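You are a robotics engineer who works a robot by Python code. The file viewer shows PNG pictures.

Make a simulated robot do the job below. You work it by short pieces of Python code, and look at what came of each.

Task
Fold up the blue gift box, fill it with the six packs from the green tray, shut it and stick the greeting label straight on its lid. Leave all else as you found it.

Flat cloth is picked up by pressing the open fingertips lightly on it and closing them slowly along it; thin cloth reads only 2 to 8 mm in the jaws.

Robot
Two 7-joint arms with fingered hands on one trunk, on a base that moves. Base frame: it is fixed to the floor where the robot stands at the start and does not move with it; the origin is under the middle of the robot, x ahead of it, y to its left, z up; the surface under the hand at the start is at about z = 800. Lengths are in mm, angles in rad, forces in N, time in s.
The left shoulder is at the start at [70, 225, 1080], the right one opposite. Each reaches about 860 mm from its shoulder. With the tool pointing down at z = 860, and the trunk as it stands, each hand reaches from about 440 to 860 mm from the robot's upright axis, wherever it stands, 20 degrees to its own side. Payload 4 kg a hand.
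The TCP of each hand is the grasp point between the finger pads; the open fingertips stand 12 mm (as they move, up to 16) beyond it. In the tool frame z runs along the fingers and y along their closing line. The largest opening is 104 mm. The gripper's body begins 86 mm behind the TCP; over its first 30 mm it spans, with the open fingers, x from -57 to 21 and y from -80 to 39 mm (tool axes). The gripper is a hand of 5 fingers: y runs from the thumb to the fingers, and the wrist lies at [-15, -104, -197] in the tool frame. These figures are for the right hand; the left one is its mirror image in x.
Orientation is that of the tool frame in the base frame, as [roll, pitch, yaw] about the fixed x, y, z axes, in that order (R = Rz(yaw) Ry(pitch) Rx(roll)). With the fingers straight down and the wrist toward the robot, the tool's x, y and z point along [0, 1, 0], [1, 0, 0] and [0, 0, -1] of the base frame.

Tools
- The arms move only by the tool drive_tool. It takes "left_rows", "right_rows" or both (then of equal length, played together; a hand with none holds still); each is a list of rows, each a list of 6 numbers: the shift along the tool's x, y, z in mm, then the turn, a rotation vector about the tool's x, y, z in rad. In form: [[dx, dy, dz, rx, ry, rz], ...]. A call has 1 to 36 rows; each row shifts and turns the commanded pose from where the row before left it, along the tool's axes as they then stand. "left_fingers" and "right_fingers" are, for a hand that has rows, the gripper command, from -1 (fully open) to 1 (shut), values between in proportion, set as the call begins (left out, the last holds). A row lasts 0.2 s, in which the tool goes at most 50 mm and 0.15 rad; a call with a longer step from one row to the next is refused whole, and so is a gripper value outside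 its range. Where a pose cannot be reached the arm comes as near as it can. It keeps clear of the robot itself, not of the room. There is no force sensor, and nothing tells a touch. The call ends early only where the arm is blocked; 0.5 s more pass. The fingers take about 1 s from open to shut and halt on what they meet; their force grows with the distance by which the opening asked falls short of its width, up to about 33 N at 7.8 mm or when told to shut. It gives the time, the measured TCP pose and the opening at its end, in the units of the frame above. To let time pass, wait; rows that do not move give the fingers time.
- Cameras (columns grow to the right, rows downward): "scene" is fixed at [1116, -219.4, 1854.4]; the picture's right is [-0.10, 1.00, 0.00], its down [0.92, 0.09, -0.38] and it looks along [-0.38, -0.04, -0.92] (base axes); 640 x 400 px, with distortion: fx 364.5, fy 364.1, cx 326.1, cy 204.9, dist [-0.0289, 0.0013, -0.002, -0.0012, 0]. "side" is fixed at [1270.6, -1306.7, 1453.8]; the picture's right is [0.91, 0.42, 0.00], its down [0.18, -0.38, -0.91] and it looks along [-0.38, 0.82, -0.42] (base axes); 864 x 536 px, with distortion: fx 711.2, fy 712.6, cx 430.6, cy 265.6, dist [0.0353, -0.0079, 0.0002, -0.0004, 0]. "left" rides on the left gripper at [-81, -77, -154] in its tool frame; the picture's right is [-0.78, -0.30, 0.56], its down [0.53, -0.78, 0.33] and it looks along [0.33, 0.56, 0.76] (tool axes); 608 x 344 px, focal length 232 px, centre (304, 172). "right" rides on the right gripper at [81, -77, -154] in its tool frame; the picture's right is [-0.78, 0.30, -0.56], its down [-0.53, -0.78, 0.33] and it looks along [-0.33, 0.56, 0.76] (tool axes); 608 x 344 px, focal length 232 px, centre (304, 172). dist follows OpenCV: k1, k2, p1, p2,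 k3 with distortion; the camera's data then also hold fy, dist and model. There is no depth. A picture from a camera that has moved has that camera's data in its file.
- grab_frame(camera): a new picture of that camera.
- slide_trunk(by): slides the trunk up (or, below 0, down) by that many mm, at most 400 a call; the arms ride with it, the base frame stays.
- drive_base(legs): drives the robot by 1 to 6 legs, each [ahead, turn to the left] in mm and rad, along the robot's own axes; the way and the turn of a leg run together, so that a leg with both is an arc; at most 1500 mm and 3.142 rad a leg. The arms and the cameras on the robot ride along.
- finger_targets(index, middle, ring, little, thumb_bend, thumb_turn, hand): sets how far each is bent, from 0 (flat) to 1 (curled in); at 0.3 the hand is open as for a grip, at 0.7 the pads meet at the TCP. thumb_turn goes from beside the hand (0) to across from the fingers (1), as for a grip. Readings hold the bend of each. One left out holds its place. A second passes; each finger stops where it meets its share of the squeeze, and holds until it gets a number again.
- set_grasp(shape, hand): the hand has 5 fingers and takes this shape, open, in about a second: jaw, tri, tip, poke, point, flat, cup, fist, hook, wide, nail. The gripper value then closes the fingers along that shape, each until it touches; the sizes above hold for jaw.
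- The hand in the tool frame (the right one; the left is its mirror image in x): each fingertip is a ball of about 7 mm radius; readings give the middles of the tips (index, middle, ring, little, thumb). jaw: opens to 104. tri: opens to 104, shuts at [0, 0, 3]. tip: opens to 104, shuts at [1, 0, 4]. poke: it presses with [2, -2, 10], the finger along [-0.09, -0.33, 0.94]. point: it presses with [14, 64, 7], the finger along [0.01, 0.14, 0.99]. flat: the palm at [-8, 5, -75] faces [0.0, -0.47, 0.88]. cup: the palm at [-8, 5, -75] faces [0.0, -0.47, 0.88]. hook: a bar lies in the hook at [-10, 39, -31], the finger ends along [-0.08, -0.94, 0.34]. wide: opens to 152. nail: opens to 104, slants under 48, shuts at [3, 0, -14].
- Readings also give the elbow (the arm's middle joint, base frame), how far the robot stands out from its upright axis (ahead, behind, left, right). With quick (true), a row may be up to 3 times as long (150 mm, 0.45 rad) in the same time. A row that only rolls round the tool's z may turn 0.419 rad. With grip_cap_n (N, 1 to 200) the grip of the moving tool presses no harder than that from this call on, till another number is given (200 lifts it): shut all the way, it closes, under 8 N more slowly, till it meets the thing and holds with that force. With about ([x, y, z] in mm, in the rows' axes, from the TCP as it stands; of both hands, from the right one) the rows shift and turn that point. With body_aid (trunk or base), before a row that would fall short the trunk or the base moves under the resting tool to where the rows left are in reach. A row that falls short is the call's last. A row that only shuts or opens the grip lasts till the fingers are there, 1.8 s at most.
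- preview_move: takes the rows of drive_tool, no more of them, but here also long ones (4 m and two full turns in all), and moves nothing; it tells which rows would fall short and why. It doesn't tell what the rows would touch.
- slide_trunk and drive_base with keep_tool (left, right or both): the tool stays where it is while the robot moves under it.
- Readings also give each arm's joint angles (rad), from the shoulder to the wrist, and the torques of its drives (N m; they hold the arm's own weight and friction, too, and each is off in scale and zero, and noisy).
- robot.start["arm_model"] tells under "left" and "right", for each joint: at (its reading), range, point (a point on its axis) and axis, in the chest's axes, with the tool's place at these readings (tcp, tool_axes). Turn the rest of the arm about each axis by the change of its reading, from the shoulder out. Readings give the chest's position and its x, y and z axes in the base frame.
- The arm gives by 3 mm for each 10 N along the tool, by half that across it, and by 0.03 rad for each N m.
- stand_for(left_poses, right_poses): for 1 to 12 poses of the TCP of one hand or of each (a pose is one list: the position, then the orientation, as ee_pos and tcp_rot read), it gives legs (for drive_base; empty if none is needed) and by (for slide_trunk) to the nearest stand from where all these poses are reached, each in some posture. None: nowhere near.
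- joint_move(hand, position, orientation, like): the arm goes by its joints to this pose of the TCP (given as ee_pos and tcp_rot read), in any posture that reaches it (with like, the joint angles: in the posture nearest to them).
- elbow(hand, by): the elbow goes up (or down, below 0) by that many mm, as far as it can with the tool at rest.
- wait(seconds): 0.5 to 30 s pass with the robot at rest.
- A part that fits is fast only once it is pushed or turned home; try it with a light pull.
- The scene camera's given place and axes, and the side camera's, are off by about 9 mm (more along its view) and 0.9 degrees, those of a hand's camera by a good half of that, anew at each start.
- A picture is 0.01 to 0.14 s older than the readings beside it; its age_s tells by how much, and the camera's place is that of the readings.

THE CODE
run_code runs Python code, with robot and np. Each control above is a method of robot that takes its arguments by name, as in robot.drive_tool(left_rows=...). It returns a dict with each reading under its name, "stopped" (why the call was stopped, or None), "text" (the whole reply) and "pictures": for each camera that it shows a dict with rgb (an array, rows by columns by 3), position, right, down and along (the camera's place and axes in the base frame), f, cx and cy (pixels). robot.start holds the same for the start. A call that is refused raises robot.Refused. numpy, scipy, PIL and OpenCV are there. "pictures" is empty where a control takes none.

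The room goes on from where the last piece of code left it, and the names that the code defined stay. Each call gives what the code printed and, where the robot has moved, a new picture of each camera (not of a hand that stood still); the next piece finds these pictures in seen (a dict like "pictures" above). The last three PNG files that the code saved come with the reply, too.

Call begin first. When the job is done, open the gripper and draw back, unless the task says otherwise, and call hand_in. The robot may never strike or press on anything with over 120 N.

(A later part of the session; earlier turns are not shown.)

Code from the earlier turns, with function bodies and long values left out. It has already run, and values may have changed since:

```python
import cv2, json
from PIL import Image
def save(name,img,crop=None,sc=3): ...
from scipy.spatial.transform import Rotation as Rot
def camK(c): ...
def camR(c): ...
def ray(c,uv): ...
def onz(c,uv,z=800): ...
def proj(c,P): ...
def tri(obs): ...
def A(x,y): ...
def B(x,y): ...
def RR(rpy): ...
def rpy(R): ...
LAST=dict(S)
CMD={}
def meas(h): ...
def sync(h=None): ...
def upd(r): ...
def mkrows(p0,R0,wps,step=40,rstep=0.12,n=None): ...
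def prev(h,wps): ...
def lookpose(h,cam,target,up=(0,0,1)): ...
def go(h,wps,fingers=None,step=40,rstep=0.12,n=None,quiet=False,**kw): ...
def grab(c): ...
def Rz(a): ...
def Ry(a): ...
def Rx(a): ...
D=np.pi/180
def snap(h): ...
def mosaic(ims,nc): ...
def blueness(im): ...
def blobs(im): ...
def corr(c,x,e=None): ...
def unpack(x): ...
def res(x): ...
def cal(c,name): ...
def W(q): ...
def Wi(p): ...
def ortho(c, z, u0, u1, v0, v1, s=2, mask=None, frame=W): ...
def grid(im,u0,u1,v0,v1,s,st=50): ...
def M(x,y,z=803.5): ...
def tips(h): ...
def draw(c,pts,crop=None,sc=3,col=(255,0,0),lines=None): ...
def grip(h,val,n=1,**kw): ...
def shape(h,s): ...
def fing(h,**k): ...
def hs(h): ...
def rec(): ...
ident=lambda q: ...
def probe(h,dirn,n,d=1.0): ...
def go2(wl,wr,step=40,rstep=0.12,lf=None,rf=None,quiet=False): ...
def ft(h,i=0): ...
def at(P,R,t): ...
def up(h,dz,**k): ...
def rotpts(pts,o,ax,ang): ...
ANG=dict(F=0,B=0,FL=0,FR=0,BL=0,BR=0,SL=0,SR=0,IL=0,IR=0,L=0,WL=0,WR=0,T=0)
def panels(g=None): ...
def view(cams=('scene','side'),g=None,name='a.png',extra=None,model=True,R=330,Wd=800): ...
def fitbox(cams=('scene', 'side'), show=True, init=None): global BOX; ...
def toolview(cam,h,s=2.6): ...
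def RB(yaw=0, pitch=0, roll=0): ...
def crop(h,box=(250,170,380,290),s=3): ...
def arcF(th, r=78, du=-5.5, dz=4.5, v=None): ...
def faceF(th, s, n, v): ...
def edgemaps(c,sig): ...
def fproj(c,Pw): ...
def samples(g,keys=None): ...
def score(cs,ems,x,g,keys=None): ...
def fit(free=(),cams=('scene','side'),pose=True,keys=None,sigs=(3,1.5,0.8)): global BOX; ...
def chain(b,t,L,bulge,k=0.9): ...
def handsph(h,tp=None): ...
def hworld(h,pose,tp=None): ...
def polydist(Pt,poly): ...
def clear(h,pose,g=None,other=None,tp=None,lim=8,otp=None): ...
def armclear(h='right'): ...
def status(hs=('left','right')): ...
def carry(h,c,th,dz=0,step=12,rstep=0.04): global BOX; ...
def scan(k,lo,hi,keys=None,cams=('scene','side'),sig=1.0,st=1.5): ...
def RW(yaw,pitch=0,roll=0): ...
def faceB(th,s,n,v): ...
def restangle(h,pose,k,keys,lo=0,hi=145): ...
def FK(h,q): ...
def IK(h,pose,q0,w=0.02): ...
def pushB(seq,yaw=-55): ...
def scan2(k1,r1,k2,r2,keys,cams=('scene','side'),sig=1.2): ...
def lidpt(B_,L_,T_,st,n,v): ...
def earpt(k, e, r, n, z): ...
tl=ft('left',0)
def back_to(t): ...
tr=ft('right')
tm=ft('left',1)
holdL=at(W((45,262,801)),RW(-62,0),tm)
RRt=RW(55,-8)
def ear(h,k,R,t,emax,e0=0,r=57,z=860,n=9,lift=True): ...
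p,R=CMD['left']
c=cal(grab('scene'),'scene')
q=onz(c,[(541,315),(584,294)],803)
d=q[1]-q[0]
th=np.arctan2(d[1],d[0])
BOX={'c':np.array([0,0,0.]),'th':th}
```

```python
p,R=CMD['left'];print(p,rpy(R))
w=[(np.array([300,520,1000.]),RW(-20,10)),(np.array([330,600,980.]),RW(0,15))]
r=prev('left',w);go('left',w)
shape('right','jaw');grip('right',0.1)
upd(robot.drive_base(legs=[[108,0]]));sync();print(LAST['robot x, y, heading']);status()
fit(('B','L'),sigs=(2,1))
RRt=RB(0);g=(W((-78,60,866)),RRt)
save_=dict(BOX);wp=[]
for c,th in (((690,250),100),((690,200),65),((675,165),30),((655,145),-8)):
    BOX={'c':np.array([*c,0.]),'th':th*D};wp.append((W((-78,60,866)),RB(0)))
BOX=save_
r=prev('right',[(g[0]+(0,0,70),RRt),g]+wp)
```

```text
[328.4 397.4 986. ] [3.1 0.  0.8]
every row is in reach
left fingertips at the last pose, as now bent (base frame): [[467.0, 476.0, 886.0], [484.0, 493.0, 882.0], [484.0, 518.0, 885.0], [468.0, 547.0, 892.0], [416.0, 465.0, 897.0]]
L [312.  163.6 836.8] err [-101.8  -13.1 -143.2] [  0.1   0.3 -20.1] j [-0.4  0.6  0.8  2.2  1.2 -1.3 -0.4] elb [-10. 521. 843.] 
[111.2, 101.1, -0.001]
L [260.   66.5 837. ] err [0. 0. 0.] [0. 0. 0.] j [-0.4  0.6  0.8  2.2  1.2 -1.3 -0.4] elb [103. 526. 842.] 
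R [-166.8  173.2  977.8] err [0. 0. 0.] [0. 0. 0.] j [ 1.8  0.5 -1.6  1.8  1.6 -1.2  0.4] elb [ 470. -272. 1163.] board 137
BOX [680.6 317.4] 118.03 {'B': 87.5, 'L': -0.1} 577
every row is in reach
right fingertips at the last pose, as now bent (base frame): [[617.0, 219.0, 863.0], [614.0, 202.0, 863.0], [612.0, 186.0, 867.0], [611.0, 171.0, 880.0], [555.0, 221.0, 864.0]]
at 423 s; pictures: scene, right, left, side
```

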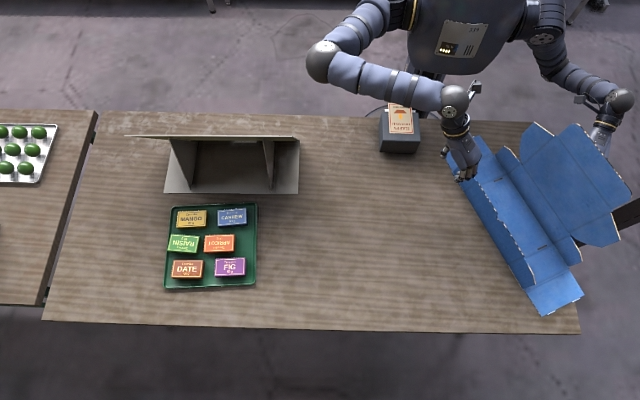

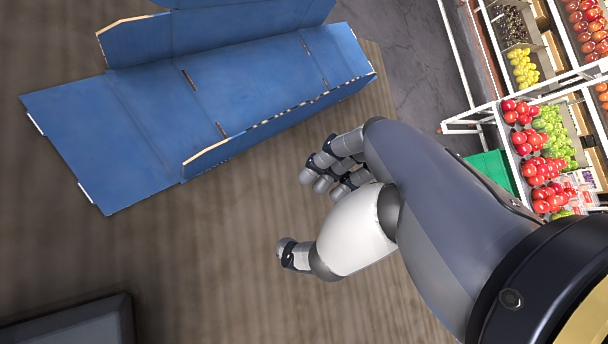

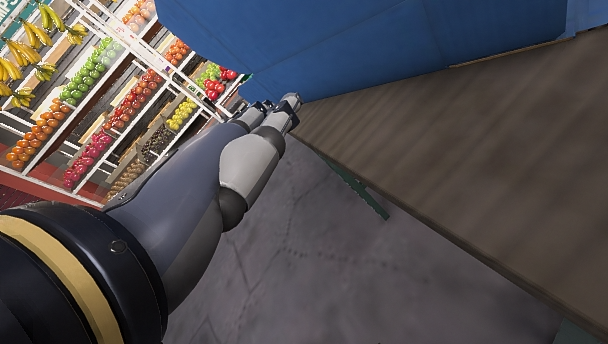

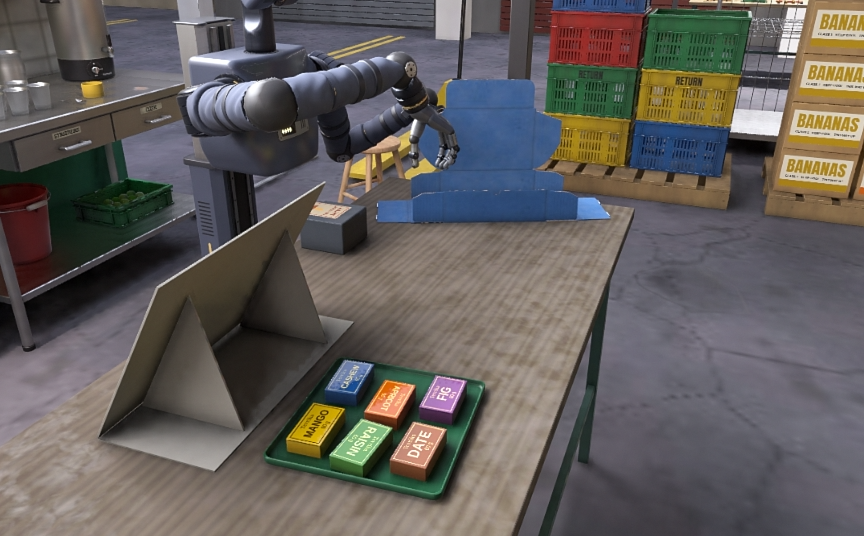

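```python
class Short(Exception): pass
def chk(r,hs_):
    t=r['text'];bad=[l for l in t.split('\n') if ('short' in l or 'block' in l or 'stopped' in l)]
    e=[(np.linalg.norm(meas(h)[0]-CMD[h][0]),Rot.from_matrix(meas(h)[1]@CMD[h][1].T).magnitude()) for h in hs_]
    if bad or r.get('stopped') or any(a>20 or b>0.09 for a,b in e):
        print('!!',bad,r.get('stopped'),e);status(hs_)
        for h in hs_: sync(h)
        raise Short()
def go(h,wps,fingers=None,step=40,rstep=0.12,n=None,quiet=False,check=True,**kw):
    rows=mkrows(*CMD[h],wps,step,rstep,n)
    for i in range(0,len(rows),36):
        a={h+'_rows':rows[i:i+36]}
        if fingers is not None: a[h+'_fingers']=fingers
        r=upd(robot.drive_tool(**a,**kw))
        p,R=CMD[h]
        for w in rows[i:i+36]: p=p+R@np.array(w[:3]);R=R@Rot.from_rotvec(w[3:]).as_matrix()
        CMD[h]=(p,R);chk(r,[h])
    if not quiet: status([h])
    return r
_go2=go2
def go2(wl,wr,**k):
    r=_go2(wl,wr,**k);chk(r,['left','right']);return r
go('left',[(np.array([500,600,900.]),RW(-15,15))])
go('right',[(g[0]+(0,0,70),RRt)]);go('right',[g],step=20)
grip('right',1,grip_cap_n=25);hs('right')
carry('right',(690,250),100);carry('right',(690,200),65);carry('right',(675,165),30)
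view(Wd=500)
```

```text
L [335.2  28.8 900.6] err [1.  2.2 0.6] [-0.1 -0.  -0.1] j [-0.3  0.8  1.   2.   1.4 -1.4 -0.4] elb [120. 566. 874.] 
R [-76.5  60.1 937.4] err [1.5 0.1 1.4] [-0.1  0.2 -0.1] j [ 1.6 -0.1 -1.4  0.8  2.  -1.5 -1.2] elb [ 507.  -84. 1098.] board 228
R [-75.6  58.7 867.2] err [ 2.4 -1.3  1.2] [-0.1  0.1 -0.1] j [ 1.5 -0.1 -1.5  0.8  2.1 -1.3 -1.3] elb [ 510.  -84. 1066.] board 223
right jaw 0.1 [0.7, 0.71, 0.71, 0.72, 0.68, 1.0] [[6.0, 3.9, 4.0], [-11.1, 3.1, 1.6], [-28.2, 2.4, 0.3], [-43.5, 2.0, -13.1], [0.9, -8.2, 2.1]]
R [-75.7  60.8 868.1] err [2.3 0.8 2.1] [0.4 0.1 0.1] j [ 1.5  0.3 -1.6  1.3  2.  -1.1 -0.8] elb [ 503. -198. 1078.] board 127
R [-76.3  63.2 867.8] err [1.7 3.2 1.8] [ 0.3 -0.3  0.3] j [ 1.7  0.4 -1.8  1.8  1.4 -0.7  0.3] elb [ 488. -237. 1126.] board 124
R [-78.2  62.1 868.1] err [-0.2  2.1  2.1] [ 0.1 -0.1  0. ] j [ 1.7  0.3 -1.8  2.   1.  -1.1  1.4] elb [ 498. -190. 1134.] board 151
at 440 s; pictures: scene, right, left, side, a.png
```

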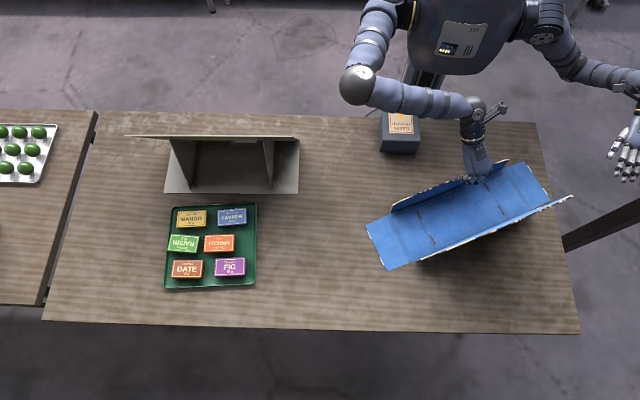

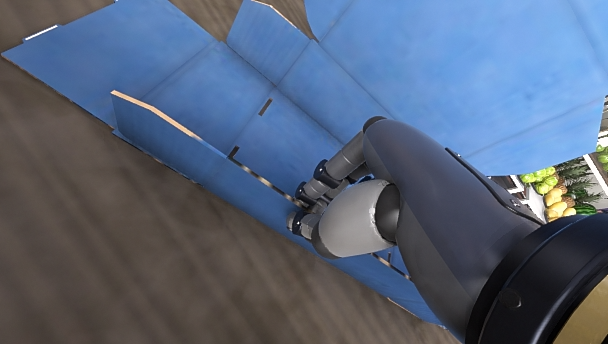

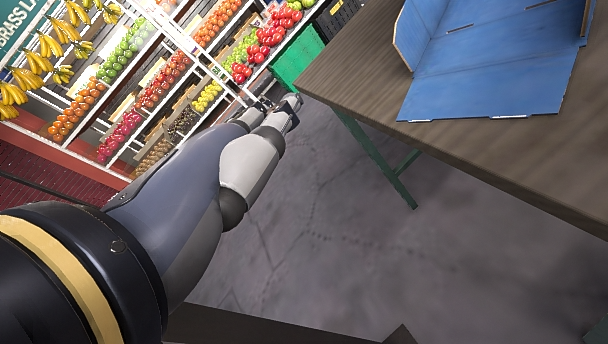

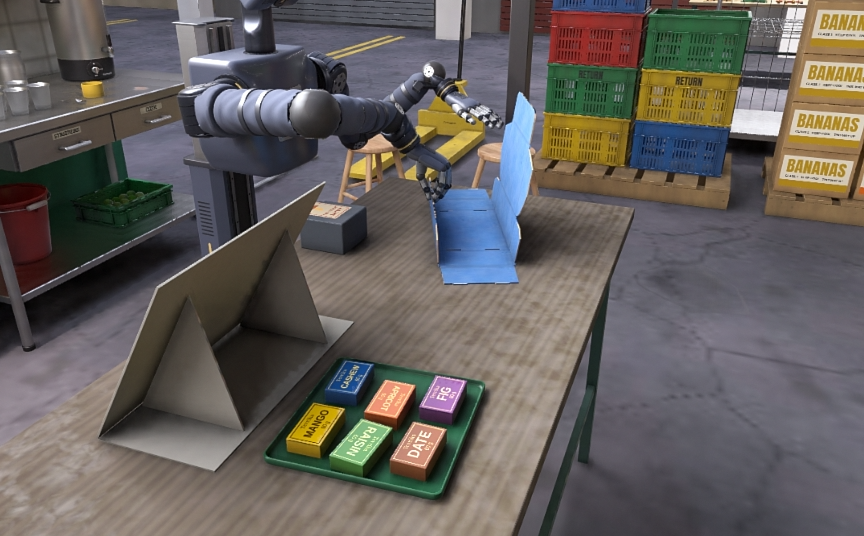

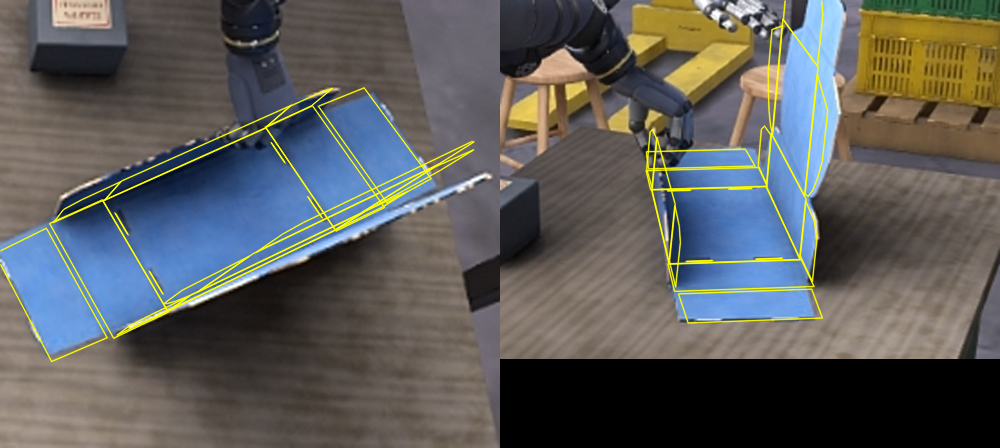

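```python
carry('right',(660,140),1,dz=-5)
grip('right',0.1);up('right',70,step=20,quiet=True)
go('right',[(np.array([600,-60,980.]),RW(35))])
ANG.update(B=87,L=0,F=94);fit(('B','L','F'),('scene','side','right'),sigs=(4,2,1))
view(('scene','side','right'),Wd=600)
```

```text
R [-78.2  61.1 866.1] err [-0.2  1.1  5.1] [ 0.1 -0.4  0.6] j [ 1.7  0.1 -1.8  1.8  1.  -1.5  1.8] elb [ 508. -120. 1127.] board 201
R [ -65.2 -197.5  980.1] err [-1.7  1.4  0.1] [-0.1 -0.2 -0.3] j [ 1.8  1.  -1.6  2.1  1.5 -1.1  0.6] elb [ 361. -395. 1140.] board 162
BOX [663.5 147.6] 2.19 {'B': 77.9, 'L': 3.3, 'F': 88.3} 727
at 448 s; pictures: scene, right, side, a.png
```

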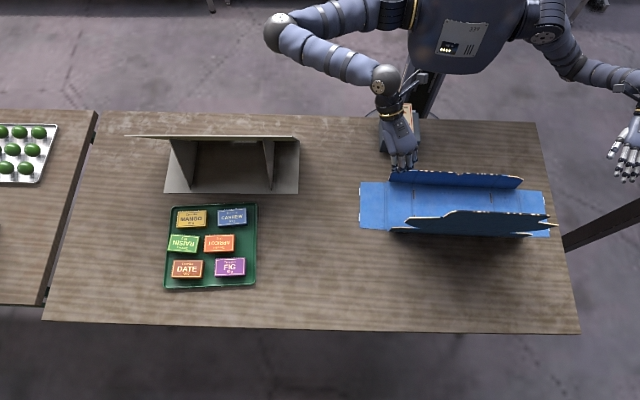

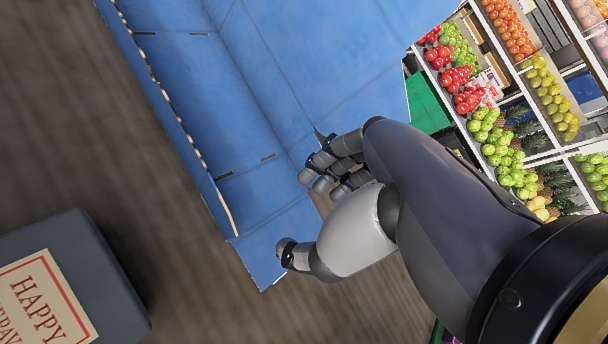

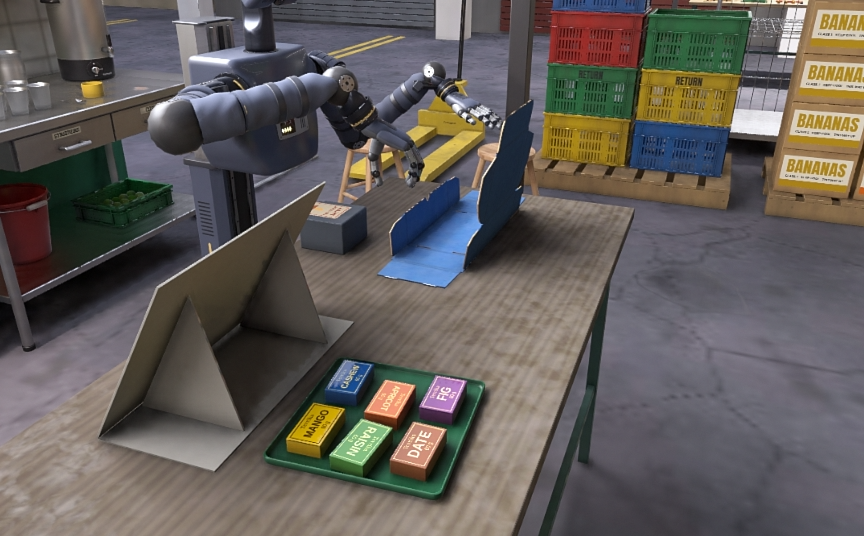

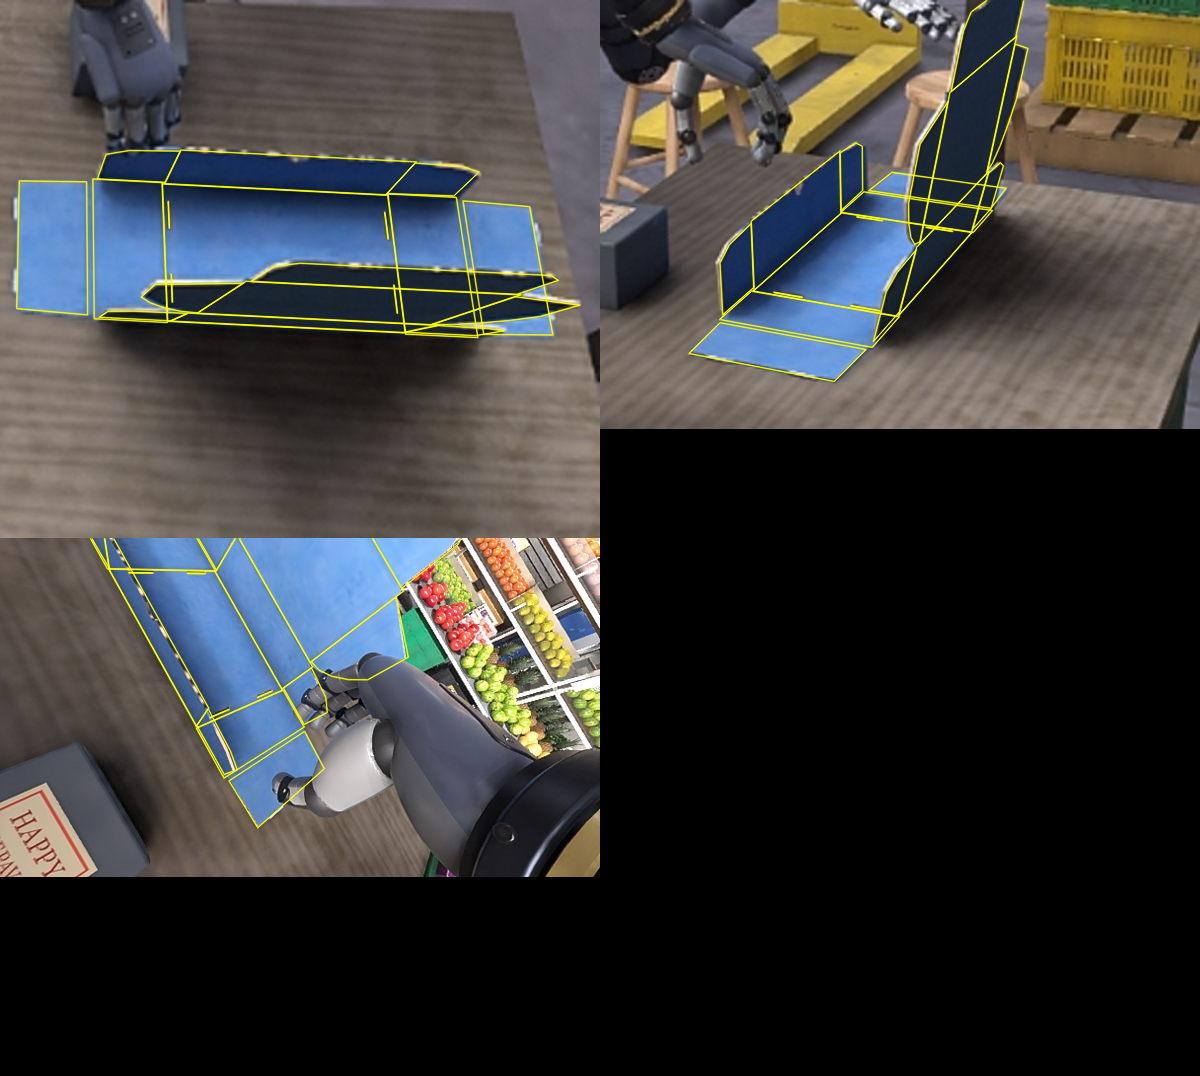

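```python
ANG.update(B=79.5,L=1,F=89)
go('left',[(np.array([560,520,1050.]),RW(-25,20))],quiet=True)
shape('left','jaw');grip('left',-1);grip('right',-1)
upd(robot.slide_trunk(by=60));sync()
tl=ft('left',0)
RRt=RB(45);hold=(W((-24,-226,805)),RRt)
print(clear('right',hold,dict(B=120,L=18,T=5),lim=4))
RL=RW(-40,20)
st=lidpt(80,0,0,50,40,70)
pre=[at(st+(-120,120,110),RL,tl),at(st+(0,0,70),RL,tl),at(st,RL,tl)]
seq=[(82,2,0),(92,8,2),(102,13,4),(110,16,5),(118,17,5)]
pl_=[at(lidpt(*s,45,9,70),RL,tl) for s in seq]
for w in pre: print(clear('left',w,None,hold))
for w,s in zip(pl_,seq): print(clear('left',w,dict(B=s[0],L=s[1],T=s[2]),hold,lim=2))
r=prev('left',pre+pl_);r=prev('right',[(hold[0]+(0,0,100),RRt),hold])
```

```text
{'BR:l2': 0, 'BR:l3': 1, 'BR:l1': 3, 'SR:i3': -8, 'SR:m3': -7, 'SR:r3': -7, 'IR:t3': -8, 'IR:r3': 2, 'tab:m3': -6, 'tab:i3': -4, 'tab:t3': -4, 'tab:r3': -3}
{'hands i3-palm': 481}
{'hands i3-palm': 398}
{'hands i3-palm': 357}
{'T:i2': -8, 'T:i3': -8, 'T:m1': -1, 'T:m2': -1, 'T:i1': 1, 'hands i3-palm': 338}
{'T:i2': -5, 'T:i3': -2, 'T:i1': 1, 'hands i3-palm': 319}
{'T:i3': 1, 'hands i3-palm': 304}
{'T:i3': 1, 'hands i3-cam': 287}
{'T:i3': 1, 'hands i3-cam': 275}
left hand would fall short: row 10 (row 10: joint 2, 4 at its end (1 is at the shoulder); short by 9.0 mm and 0.0 rad; the last pose is in reach with the trunk moved by -100.0 mm; with body_aid the robot looks for a place from which the rows are in reach)
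left fingertips at the last pose, as now bent (base frame): [[561.0, 214.0, 1023.0], [573.0, 226.0, 1023.0], [583.0, 240.0, 1026.0], [586.0, 257.0, 1044.0], [480.0, 291.0, 985.0]]
every row is in reach
right fingertips at the last pose, as now bent (base frame): [[682.0, -31.0, 803.0], [696.0, -41.0, 802.0], [709.0, -53.0, 805.0], [716.0, -66.0, 823.0], [608.0, -120.0, 804.0]]
at 457 s; pictures: scene, right, left, side
```

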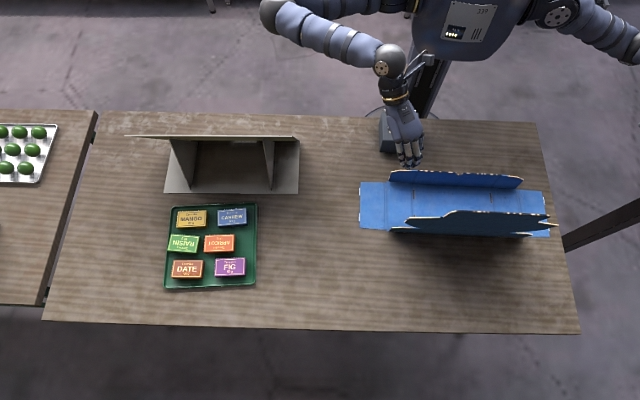

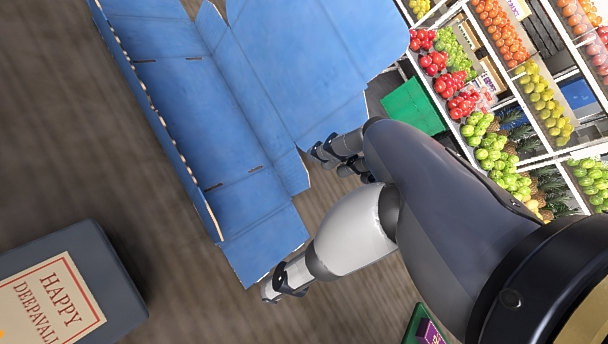

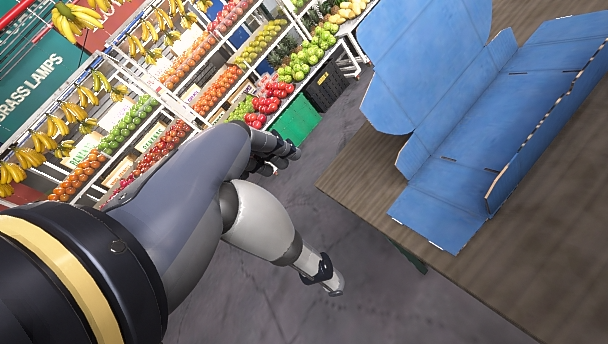

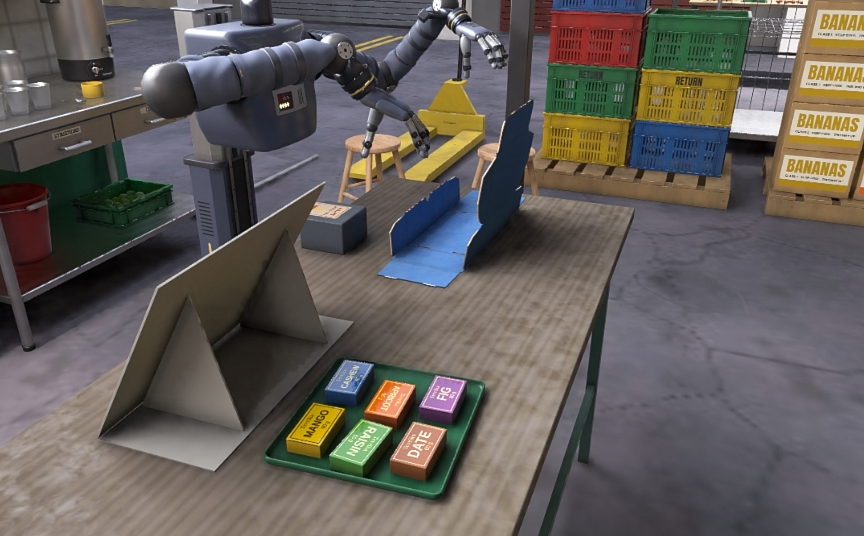

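```python
RRt=RB(38);hold=(W((-28,-228,805)),RRt)
RL=RW(-60,12)
pre=[at(st+(-120,120,110),RL,tl),at(st+(0,0,70),RL,tl),at(st,RL,tl)]
pl_=[at(lidpt(*s,45,9,60),RL,tl) for s in seq]
print([clear('left',w,None,hold) for w in pre],clear('left',pl_[-1],dict(B=118,L=17,T=5)))
r=prev('left',pre+pl_)
assert 'every row' in r['text']
go('right',[(hold[0]+(0,0,100),RRt),(hold[0]+(0,0,25),RRt)],quiet=True);go('right',[hold],step=10)
go('left',pre);go('left',pl_,step=20)
upd(robot.wait(seconds=5))
scan2('B',np.arange(106,136,2),'L',np.arange(0,30,2),['B','L','WL','WR','BR','BL'],('scene','side','right'))
view(('side','right'),Wd=500,name='b.png')
go('left',pl_[::-1][1:]+[pre[2]],step=20)
scan2('B',np.arange(78,104,1.5),'L',np.arange(-6,16,1.5),['B','L','T','WL','WR','BR','BL'],('scene','side','right'))
view(('side','right'),Wd=500)
```

```text
[{'hands i3-cam': 478}, {'hands i3-palm': 401}, {'hands i3-palm': 360}] {'T:i3': 1}
every row is in reach
left fingertips at the last pose, as now bent (base frame): [[562.0, 204.0, 1023.0], [577.0, 212.0, 1023.0], [592.0, 221.0, 1027.0], [602.0, 234.0, 1045.0], [509.0, 308.0, 1001.0]]
R [ -27.7 -224.2  812.6] err [0.3 3.8 7.6] [ 1.  -0.8 -0.2] j [ 1.4  1.  -1.8  1.8  1.1 -0.6  0.4] elb [ 375. -382. 1109.] board 86
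L [ 147.5  122.1 1073.4] err [-2.9 -1.9  0.9] [ 0.   0.2 -0.1] j [ 1.3  0.4 -0.6  1.   1.4 -1.5 -0.7] elb [ 479.  458. 1100.] 
L [-119.9  114.4 1016.1] err [-0.7  0.4  2.9] [ 0.1  0.1 -0.1] j [ 0.7  0.9 -0.3  2.3  1.5 -1.4 -0.1] elb [ 322.  583. 1006.] 
B 126 L 8 262
L [ 149.4  124.3 1072.8] err [-1.   0.3  0.3] [-0.   0.3 -0.1] j [ 1.3  0.4 -0.6  1.   1.4 -1.5 -0.7] elb [ 481.  454. 1102.] 
B 102.0 L -1.5 293
at 481 s; pictures: scene, right, left, side, b.png, a.png
```

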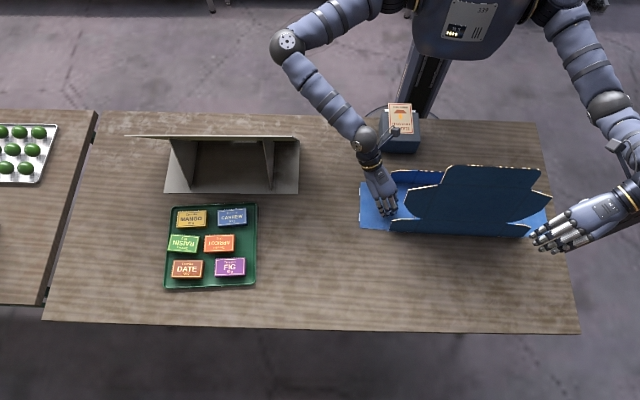

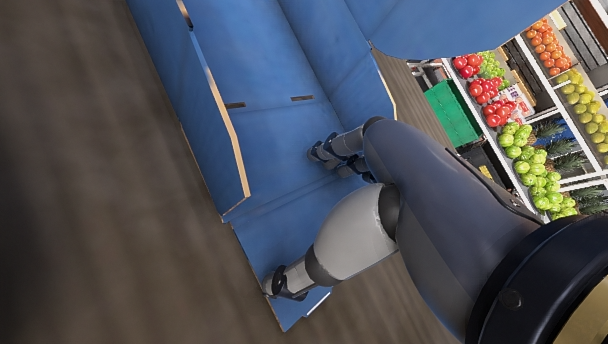

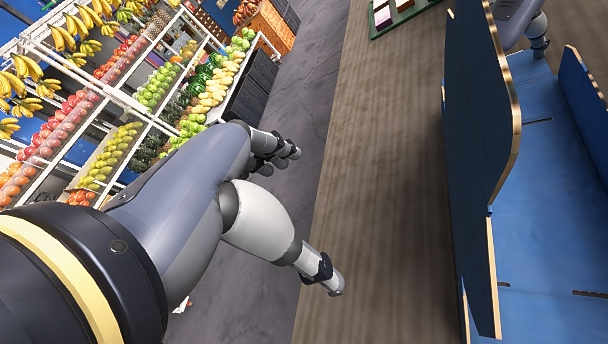

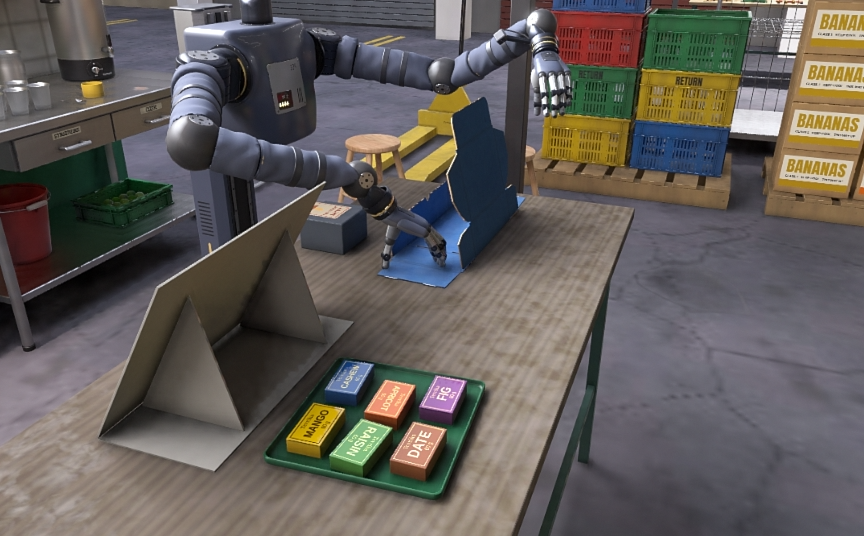

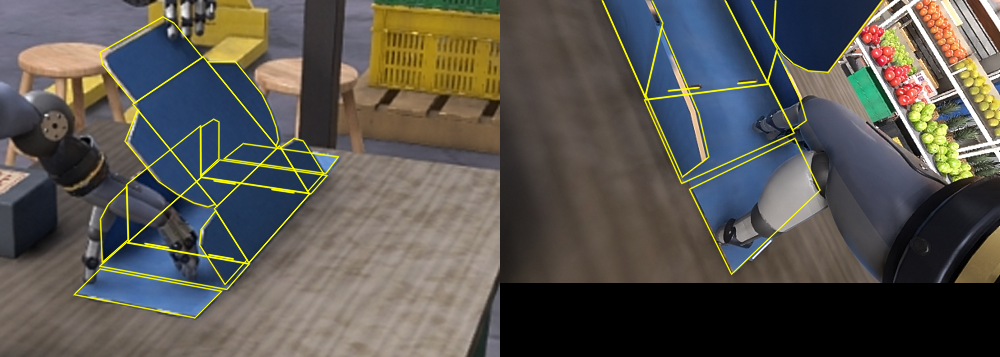

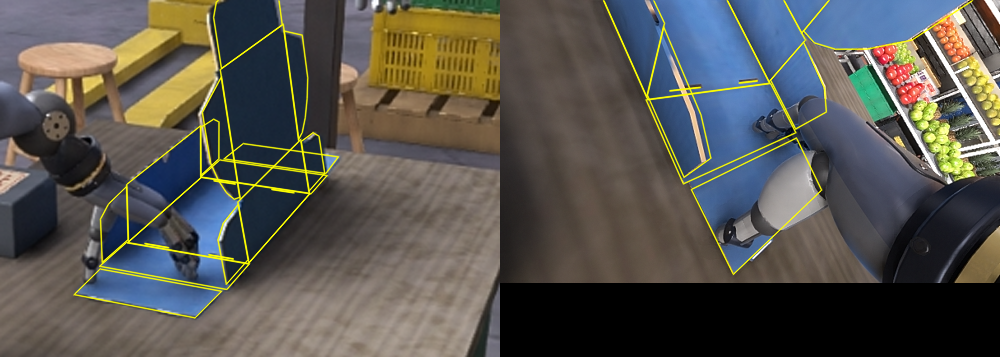

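```python
ANG.update(B=101,L=-1)
s0=lidpt(101,-1,0,48,-45,50)
p,R=CMD['left']
w=[(p+(0,0,70),R),at(s0+(0,0,65),RL,tl),at(s0,RL,tl)]
sq=[(95,-3,0),(85,-6,-2),(73,-9,-3)]
w2=[at(lidpt(*s,45,-10,50),RL,tl) for s in sq]
print([clear('left',x) for x in w]);print([clear('left',x,dict(B=s[0],L=s[1],T=s[2]),lim=3) for x,s in zip(w2,sq)])
go('left',w);go('left',w2,step=20)
upd(robot.wait(seconds=2))
scan2('B',np.arange(60,90,1.5),'L',np.arange(-20,4,2),['B','L','WL','WR','BR','BL'],('scene','side','right'))
go('left',w2[::-1][1:]+[w[2],w[1]],step=20)
scan2('B',np.arange(78,104,1.5),'L',np.arange(-6,16,1.5),['B','L','T','WL','WR','BR','BL'],('scene','side','right'))
```

```text
[{}, {}, {'T:l3': -7, 'T:l2': -3, 'T:r2': 0, 'T:r3': 0, 'T:r1': 5}]
[{'T:m2': -7, 'T:m3': -5, 'T:m1': -1, 'T:i2': 1, 'T:i3': 1}, {'T:m2': -9, 'T:m3': -9, 'T:i3': 1}, {'T:m3': -9, 'T:m2': -5, 'T:r2': -3, 'T:r3': -3, 'T:i3': 1}]
L [ -38.2  104.8 1073.8] err [-3.   0.7  4.4] [-0.3 -0.5 -0.1] j [ 1.   0.7 -0.5  1.9  1.5 -1.5 -0.1] elb [ 398.  539. 1034.] 
L [ 164.6  101.8 1057.5] err [-2.9 -2.2 -0.8] [ 0.3  1.1 -1. ] j [ 1.3  0.4 -0.6  0.9  1.4 -1.4 -0.7] elb [ 492.  433. 1104.] 
B 67.5 L -10 203
L [ -35.7  102.3 1134.4] err [-0.5 -1.7  0. ] [ 0.5  0.9 -0.8] j [ 1.2  0.7 -0.5  1.8  1.5 -1.6 -0.1] elb [ 433.  529. 1068.] 
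B 102.0 L 15.0 81
at 494 s; pictures: scene, right, left, side
```

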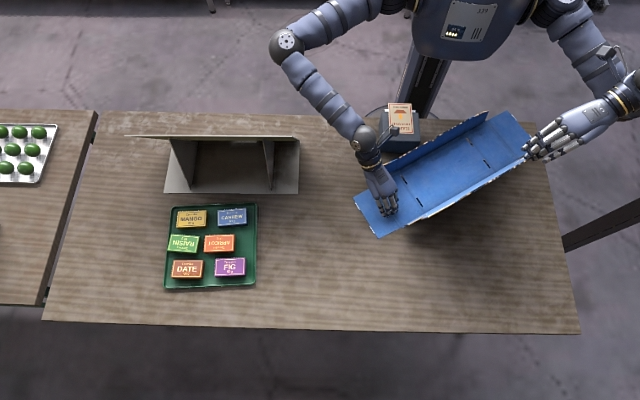

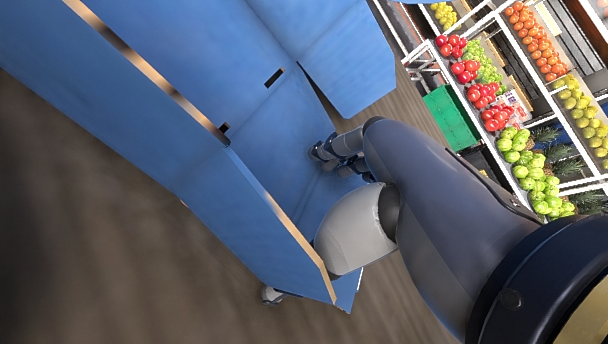

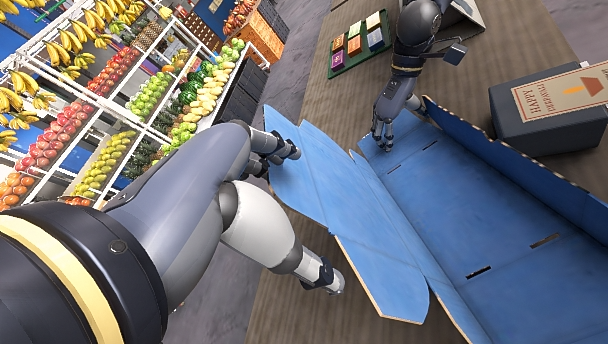

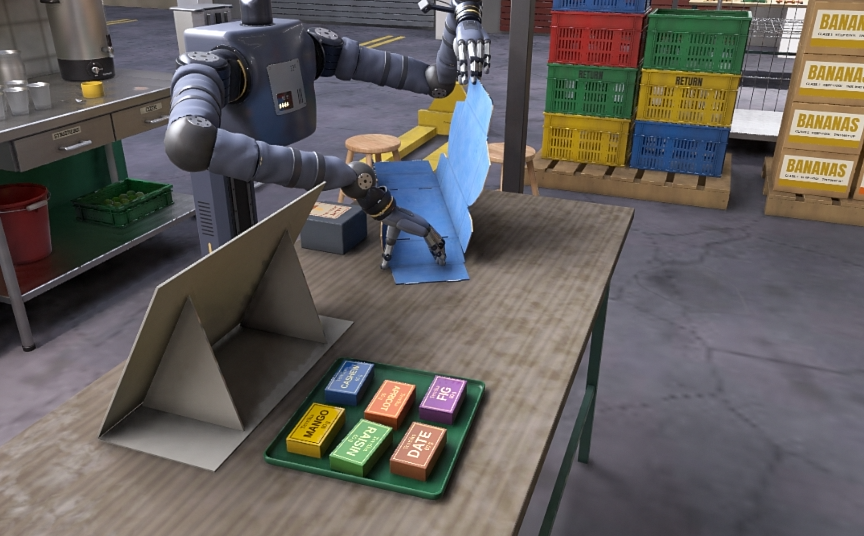

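```python
hs('left');print(tips('left'))
a=cv2.resize(grab('side')['rgb'][0:300,330:560],None,fx=3,fy=3,interpolation=cv2.INTER_CUBIC)
b=cv2.resize(grab('scene')['rgb'][70:250,430:620],None,fx=5,fy=5,interpolation=cv2.INTER_CUBIC)
c=cv2.resize(grab('left')['rgb'][90:215,220:340],None,fx=7.2,fy=7.2,interpolation=cv2.INTER_CUBIC)
Image.fromarray(np.hstack([a,b[:,:700],c[:,:700]])).save('a.png')
```

```text
left jaw 95.9 [0.31, 0.27, 0.38, 0.3, 0.34, 0.97] [[-6.3, 59.4, 3.4], [13.0, 65.3, 1.8], [24.7, 48.7, 2.4], [42.6, 56.8, -19.0], [-0.1, -58.4, 2.1]]
[[ 647.2  193.9 1142.6]
 [ 666.8  198.6 1145.1]
 [ 669.1  218.4 1141.2]
 [ 686.8  223.9 1163.5]
 [ 595.9  297.9 1121.1]]
at 496 s; pictures: none, as the robot has not moved
```

View /workdir/runs/start0/a.png

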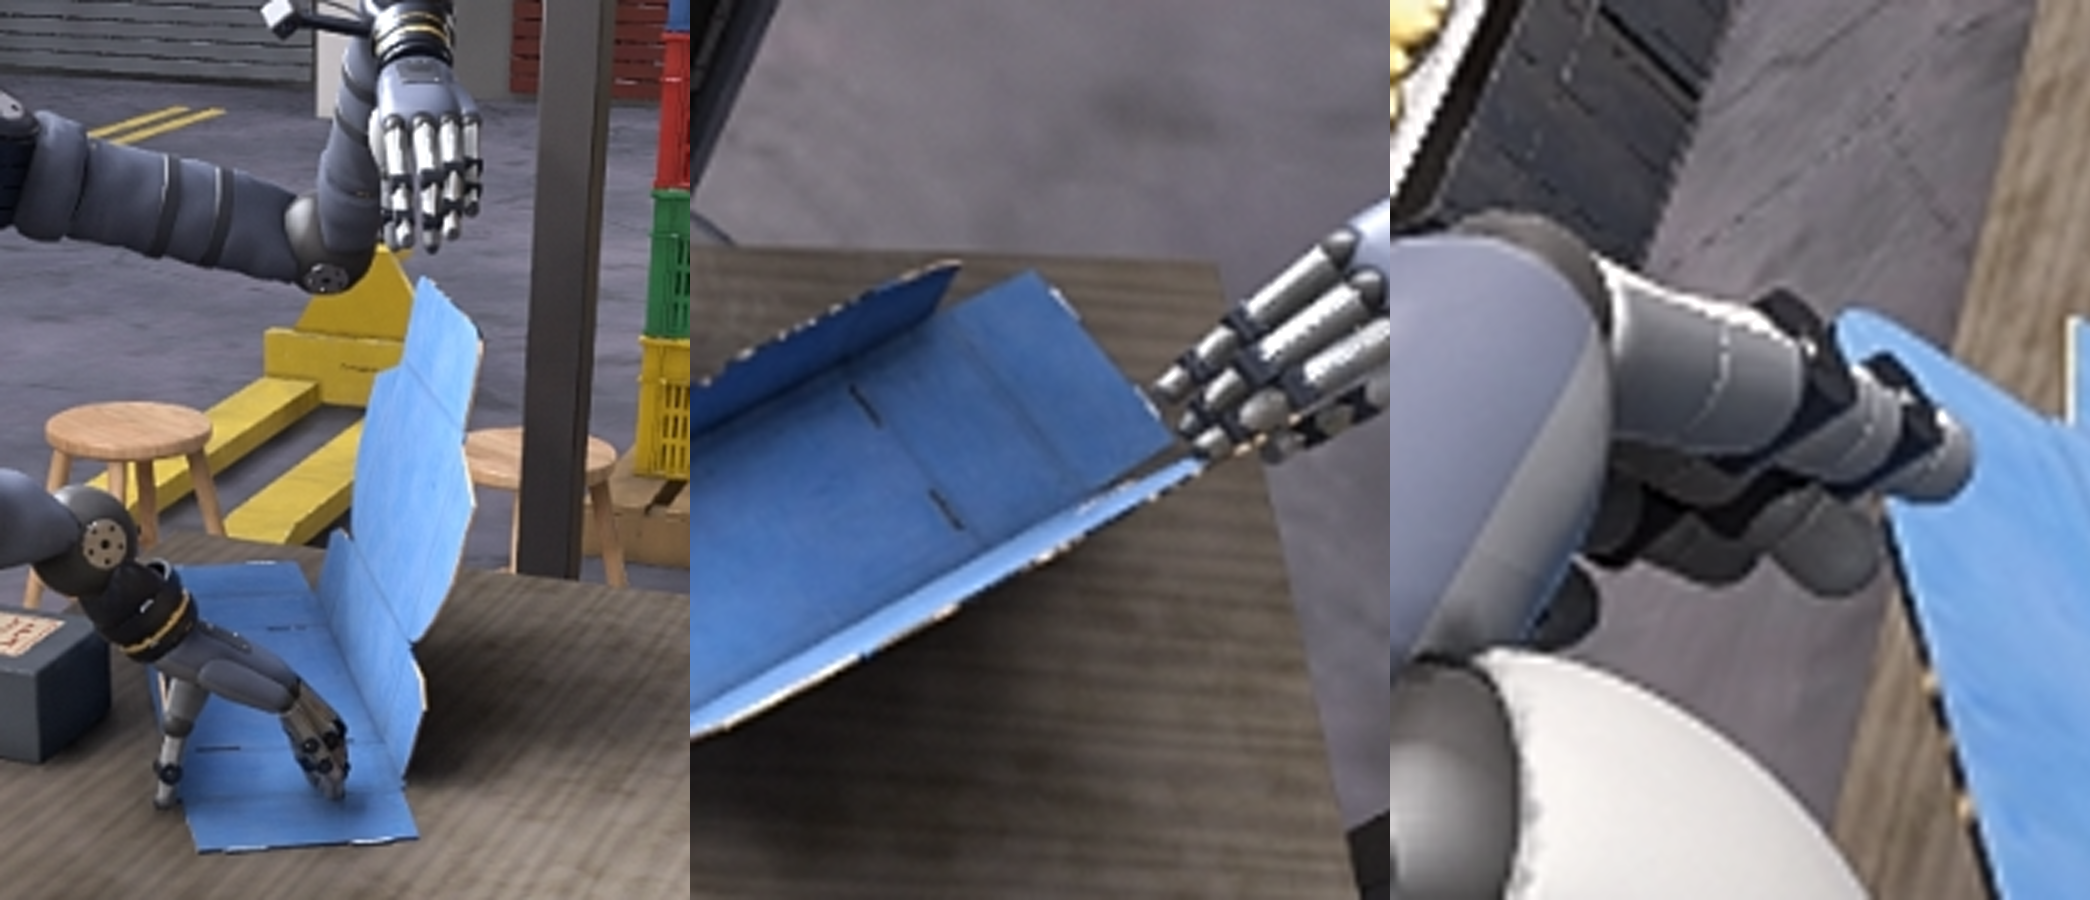

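```python
go('left',[(CMD['left'][0]+(-60,150,20),CMD['left'][1])],quiet=True)
up('right',15,step=8,quiet=True);p,R=CMD['right'];go('right',[(p+(5,-15,20),R),(p+(0,-30,130),R)],step=15)
c=cal(grab('scene'),'scene');q=onz(c,[(354,197),(377,238)],803);print(q)
d=q[1]-q[0];th=np.arctan2(d[1],d[0]);BOX={'c':np.array([0,0,0.]),'th':th};BOX['c']=q.mean(0)-W((0,-289.5,803));print(BOX)
ANG.update(B=88,L=0,F=89)
fit((),keys=['base','SL','SR','IL','IR','s1L','s2L','s1R','s2R'],sigs=(4,2,1))
scan2('B',np.arange(72,104,1.5),'L',np.arange(-12,12,1.5),['B','L','T','WL','WR','BR','BL'],('scene','side','left'))
scan('F',70,105,['F','FL','FR'],('scene','side','left'))
view(('scene','side','left','right'),Wd=600)
```

```text
R [ -30.5 -256.1  950.3] err [-1.4  1.9  0.3] [ 0.3 -0.  -0.1] j [ 1.6  1.1 -1.7  1.9  1.5 -0.9  0.2] elb [ 352. -406. 1164.] board 112
[[ 654.8 -161.3  803. ]
 [ 782.1  -84.2  803. ]]
{'c': array([568.5, 124.9,   0. ]), 'th': np.float64(0.5443660150801236)}
BOX [568.2 122. ] 31.42 {} 248
B 84.0 L -4.5 308
F [(83.5, 174), (79.0, 173), (101.5, 134)]
at 506 s; pictures: scene, right, left, side, a.png
```

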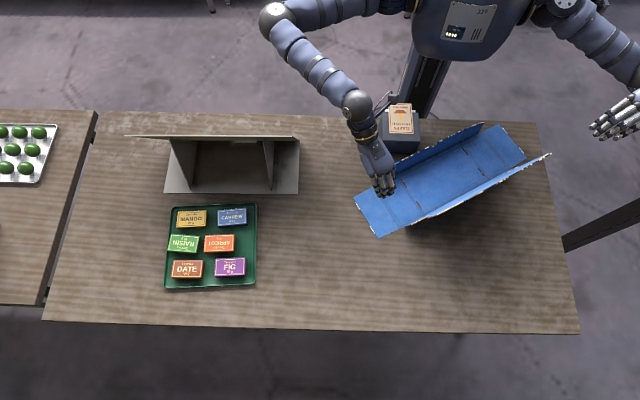

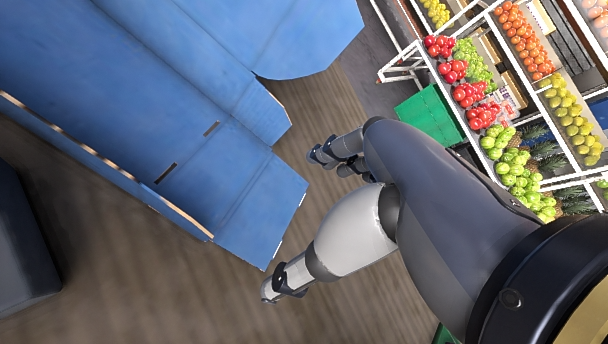

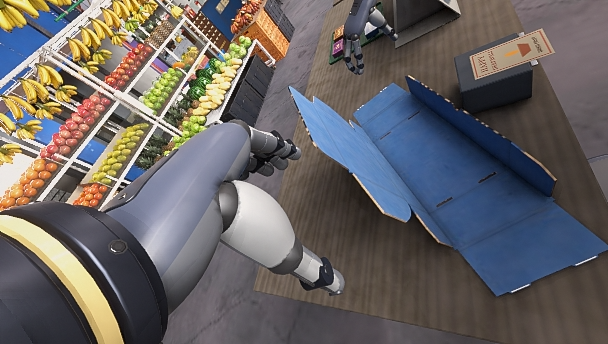

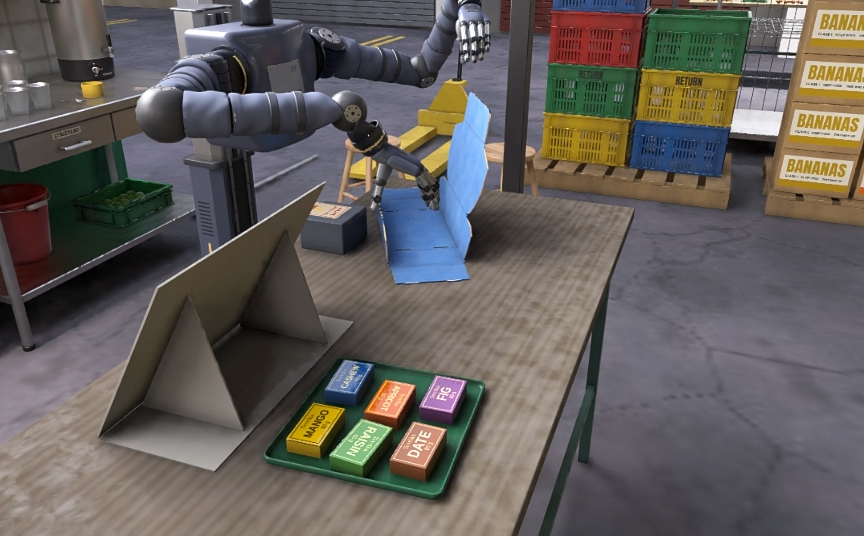

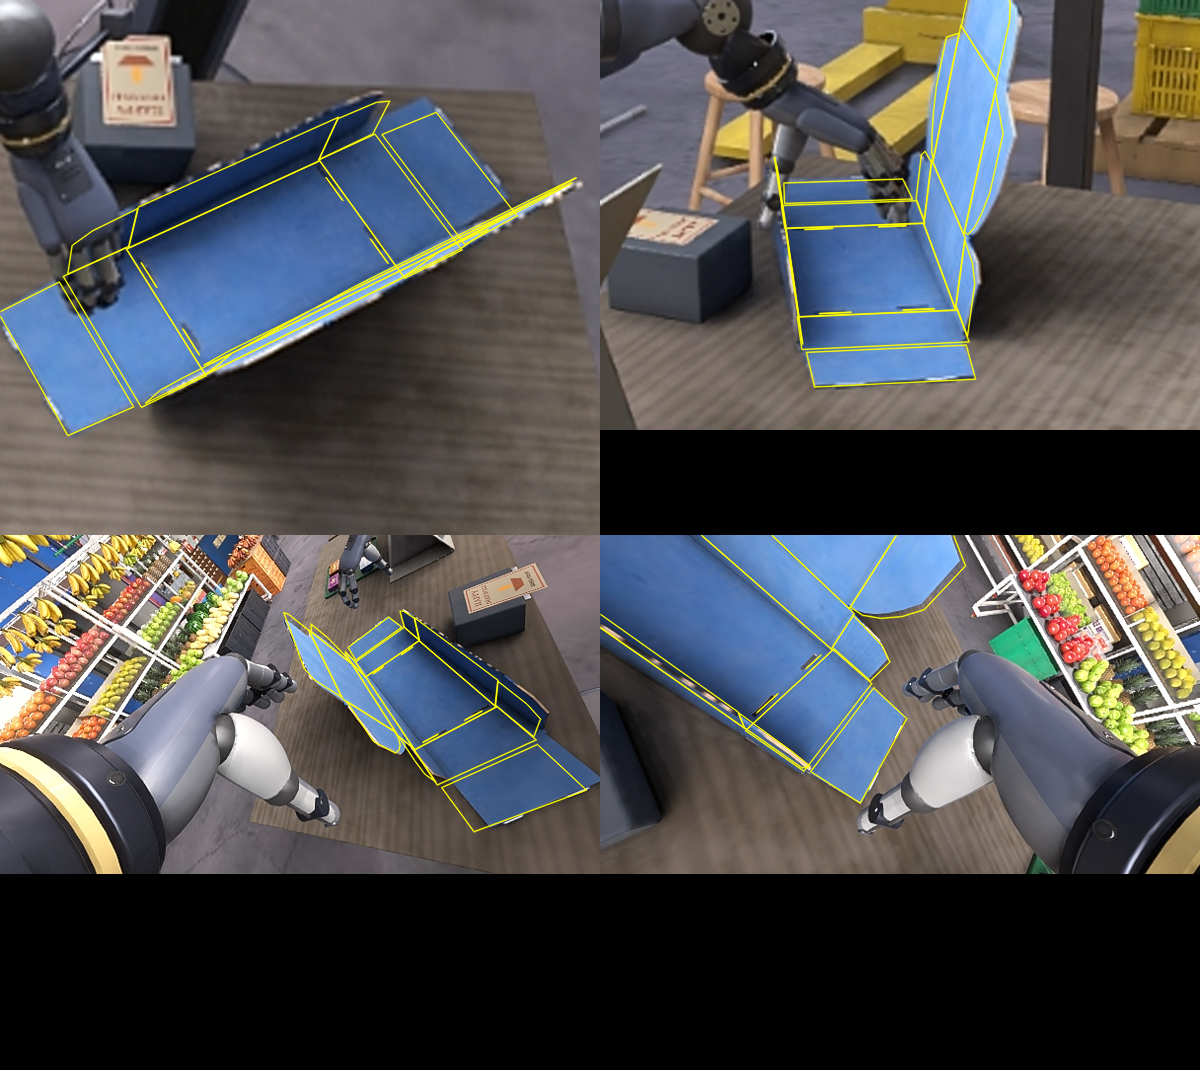

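```python
BOX['th']+=1.3*D;BOX['c']=BOX['c']+(-4,-2,0)
fitbox(('scene','side','left','right'))
cs={n:cal(grab(n),n) for n in ('scene','side','left','right')}
for s in W([(-43.5,-122,803),(43.5,-122,803),(-43.5,122,803),(43.5,122,803)]):
    ob=[]
    for n,c in cs.items():
        bl=blobs(c['rgb']);u=proj(c,s)[0]
        k=[b for b,a in bl if np.linalg.norm(np.array(b)-u)<8]
        if len(k)==1: ob.append((c,k[0]))
    if len(ob)>1: t_=tri(ob);print(Wi(t_[0]),np.round(t_[1],1))
scan2('B',np.arange(66,104,1.5),'L',np.arange(-12,12,1.5),['B','L','T','WL','WR','BR','BL'],('scene','side','left','right'))
scan('F',66,105,['F','FL','FR'],('scene','side','left','right'))
view(('scene','side','left','right'),Wd=600)
```

```text
BOX [557.7 116.    0. ] 34.25 6 rms 1.41
[  43.3 -122.   804.4] [0.3 0.3 0.9]
B 76.5 L 4.5 396
F [(88.5, 201)]
at 511 s; pictures: a.png
```

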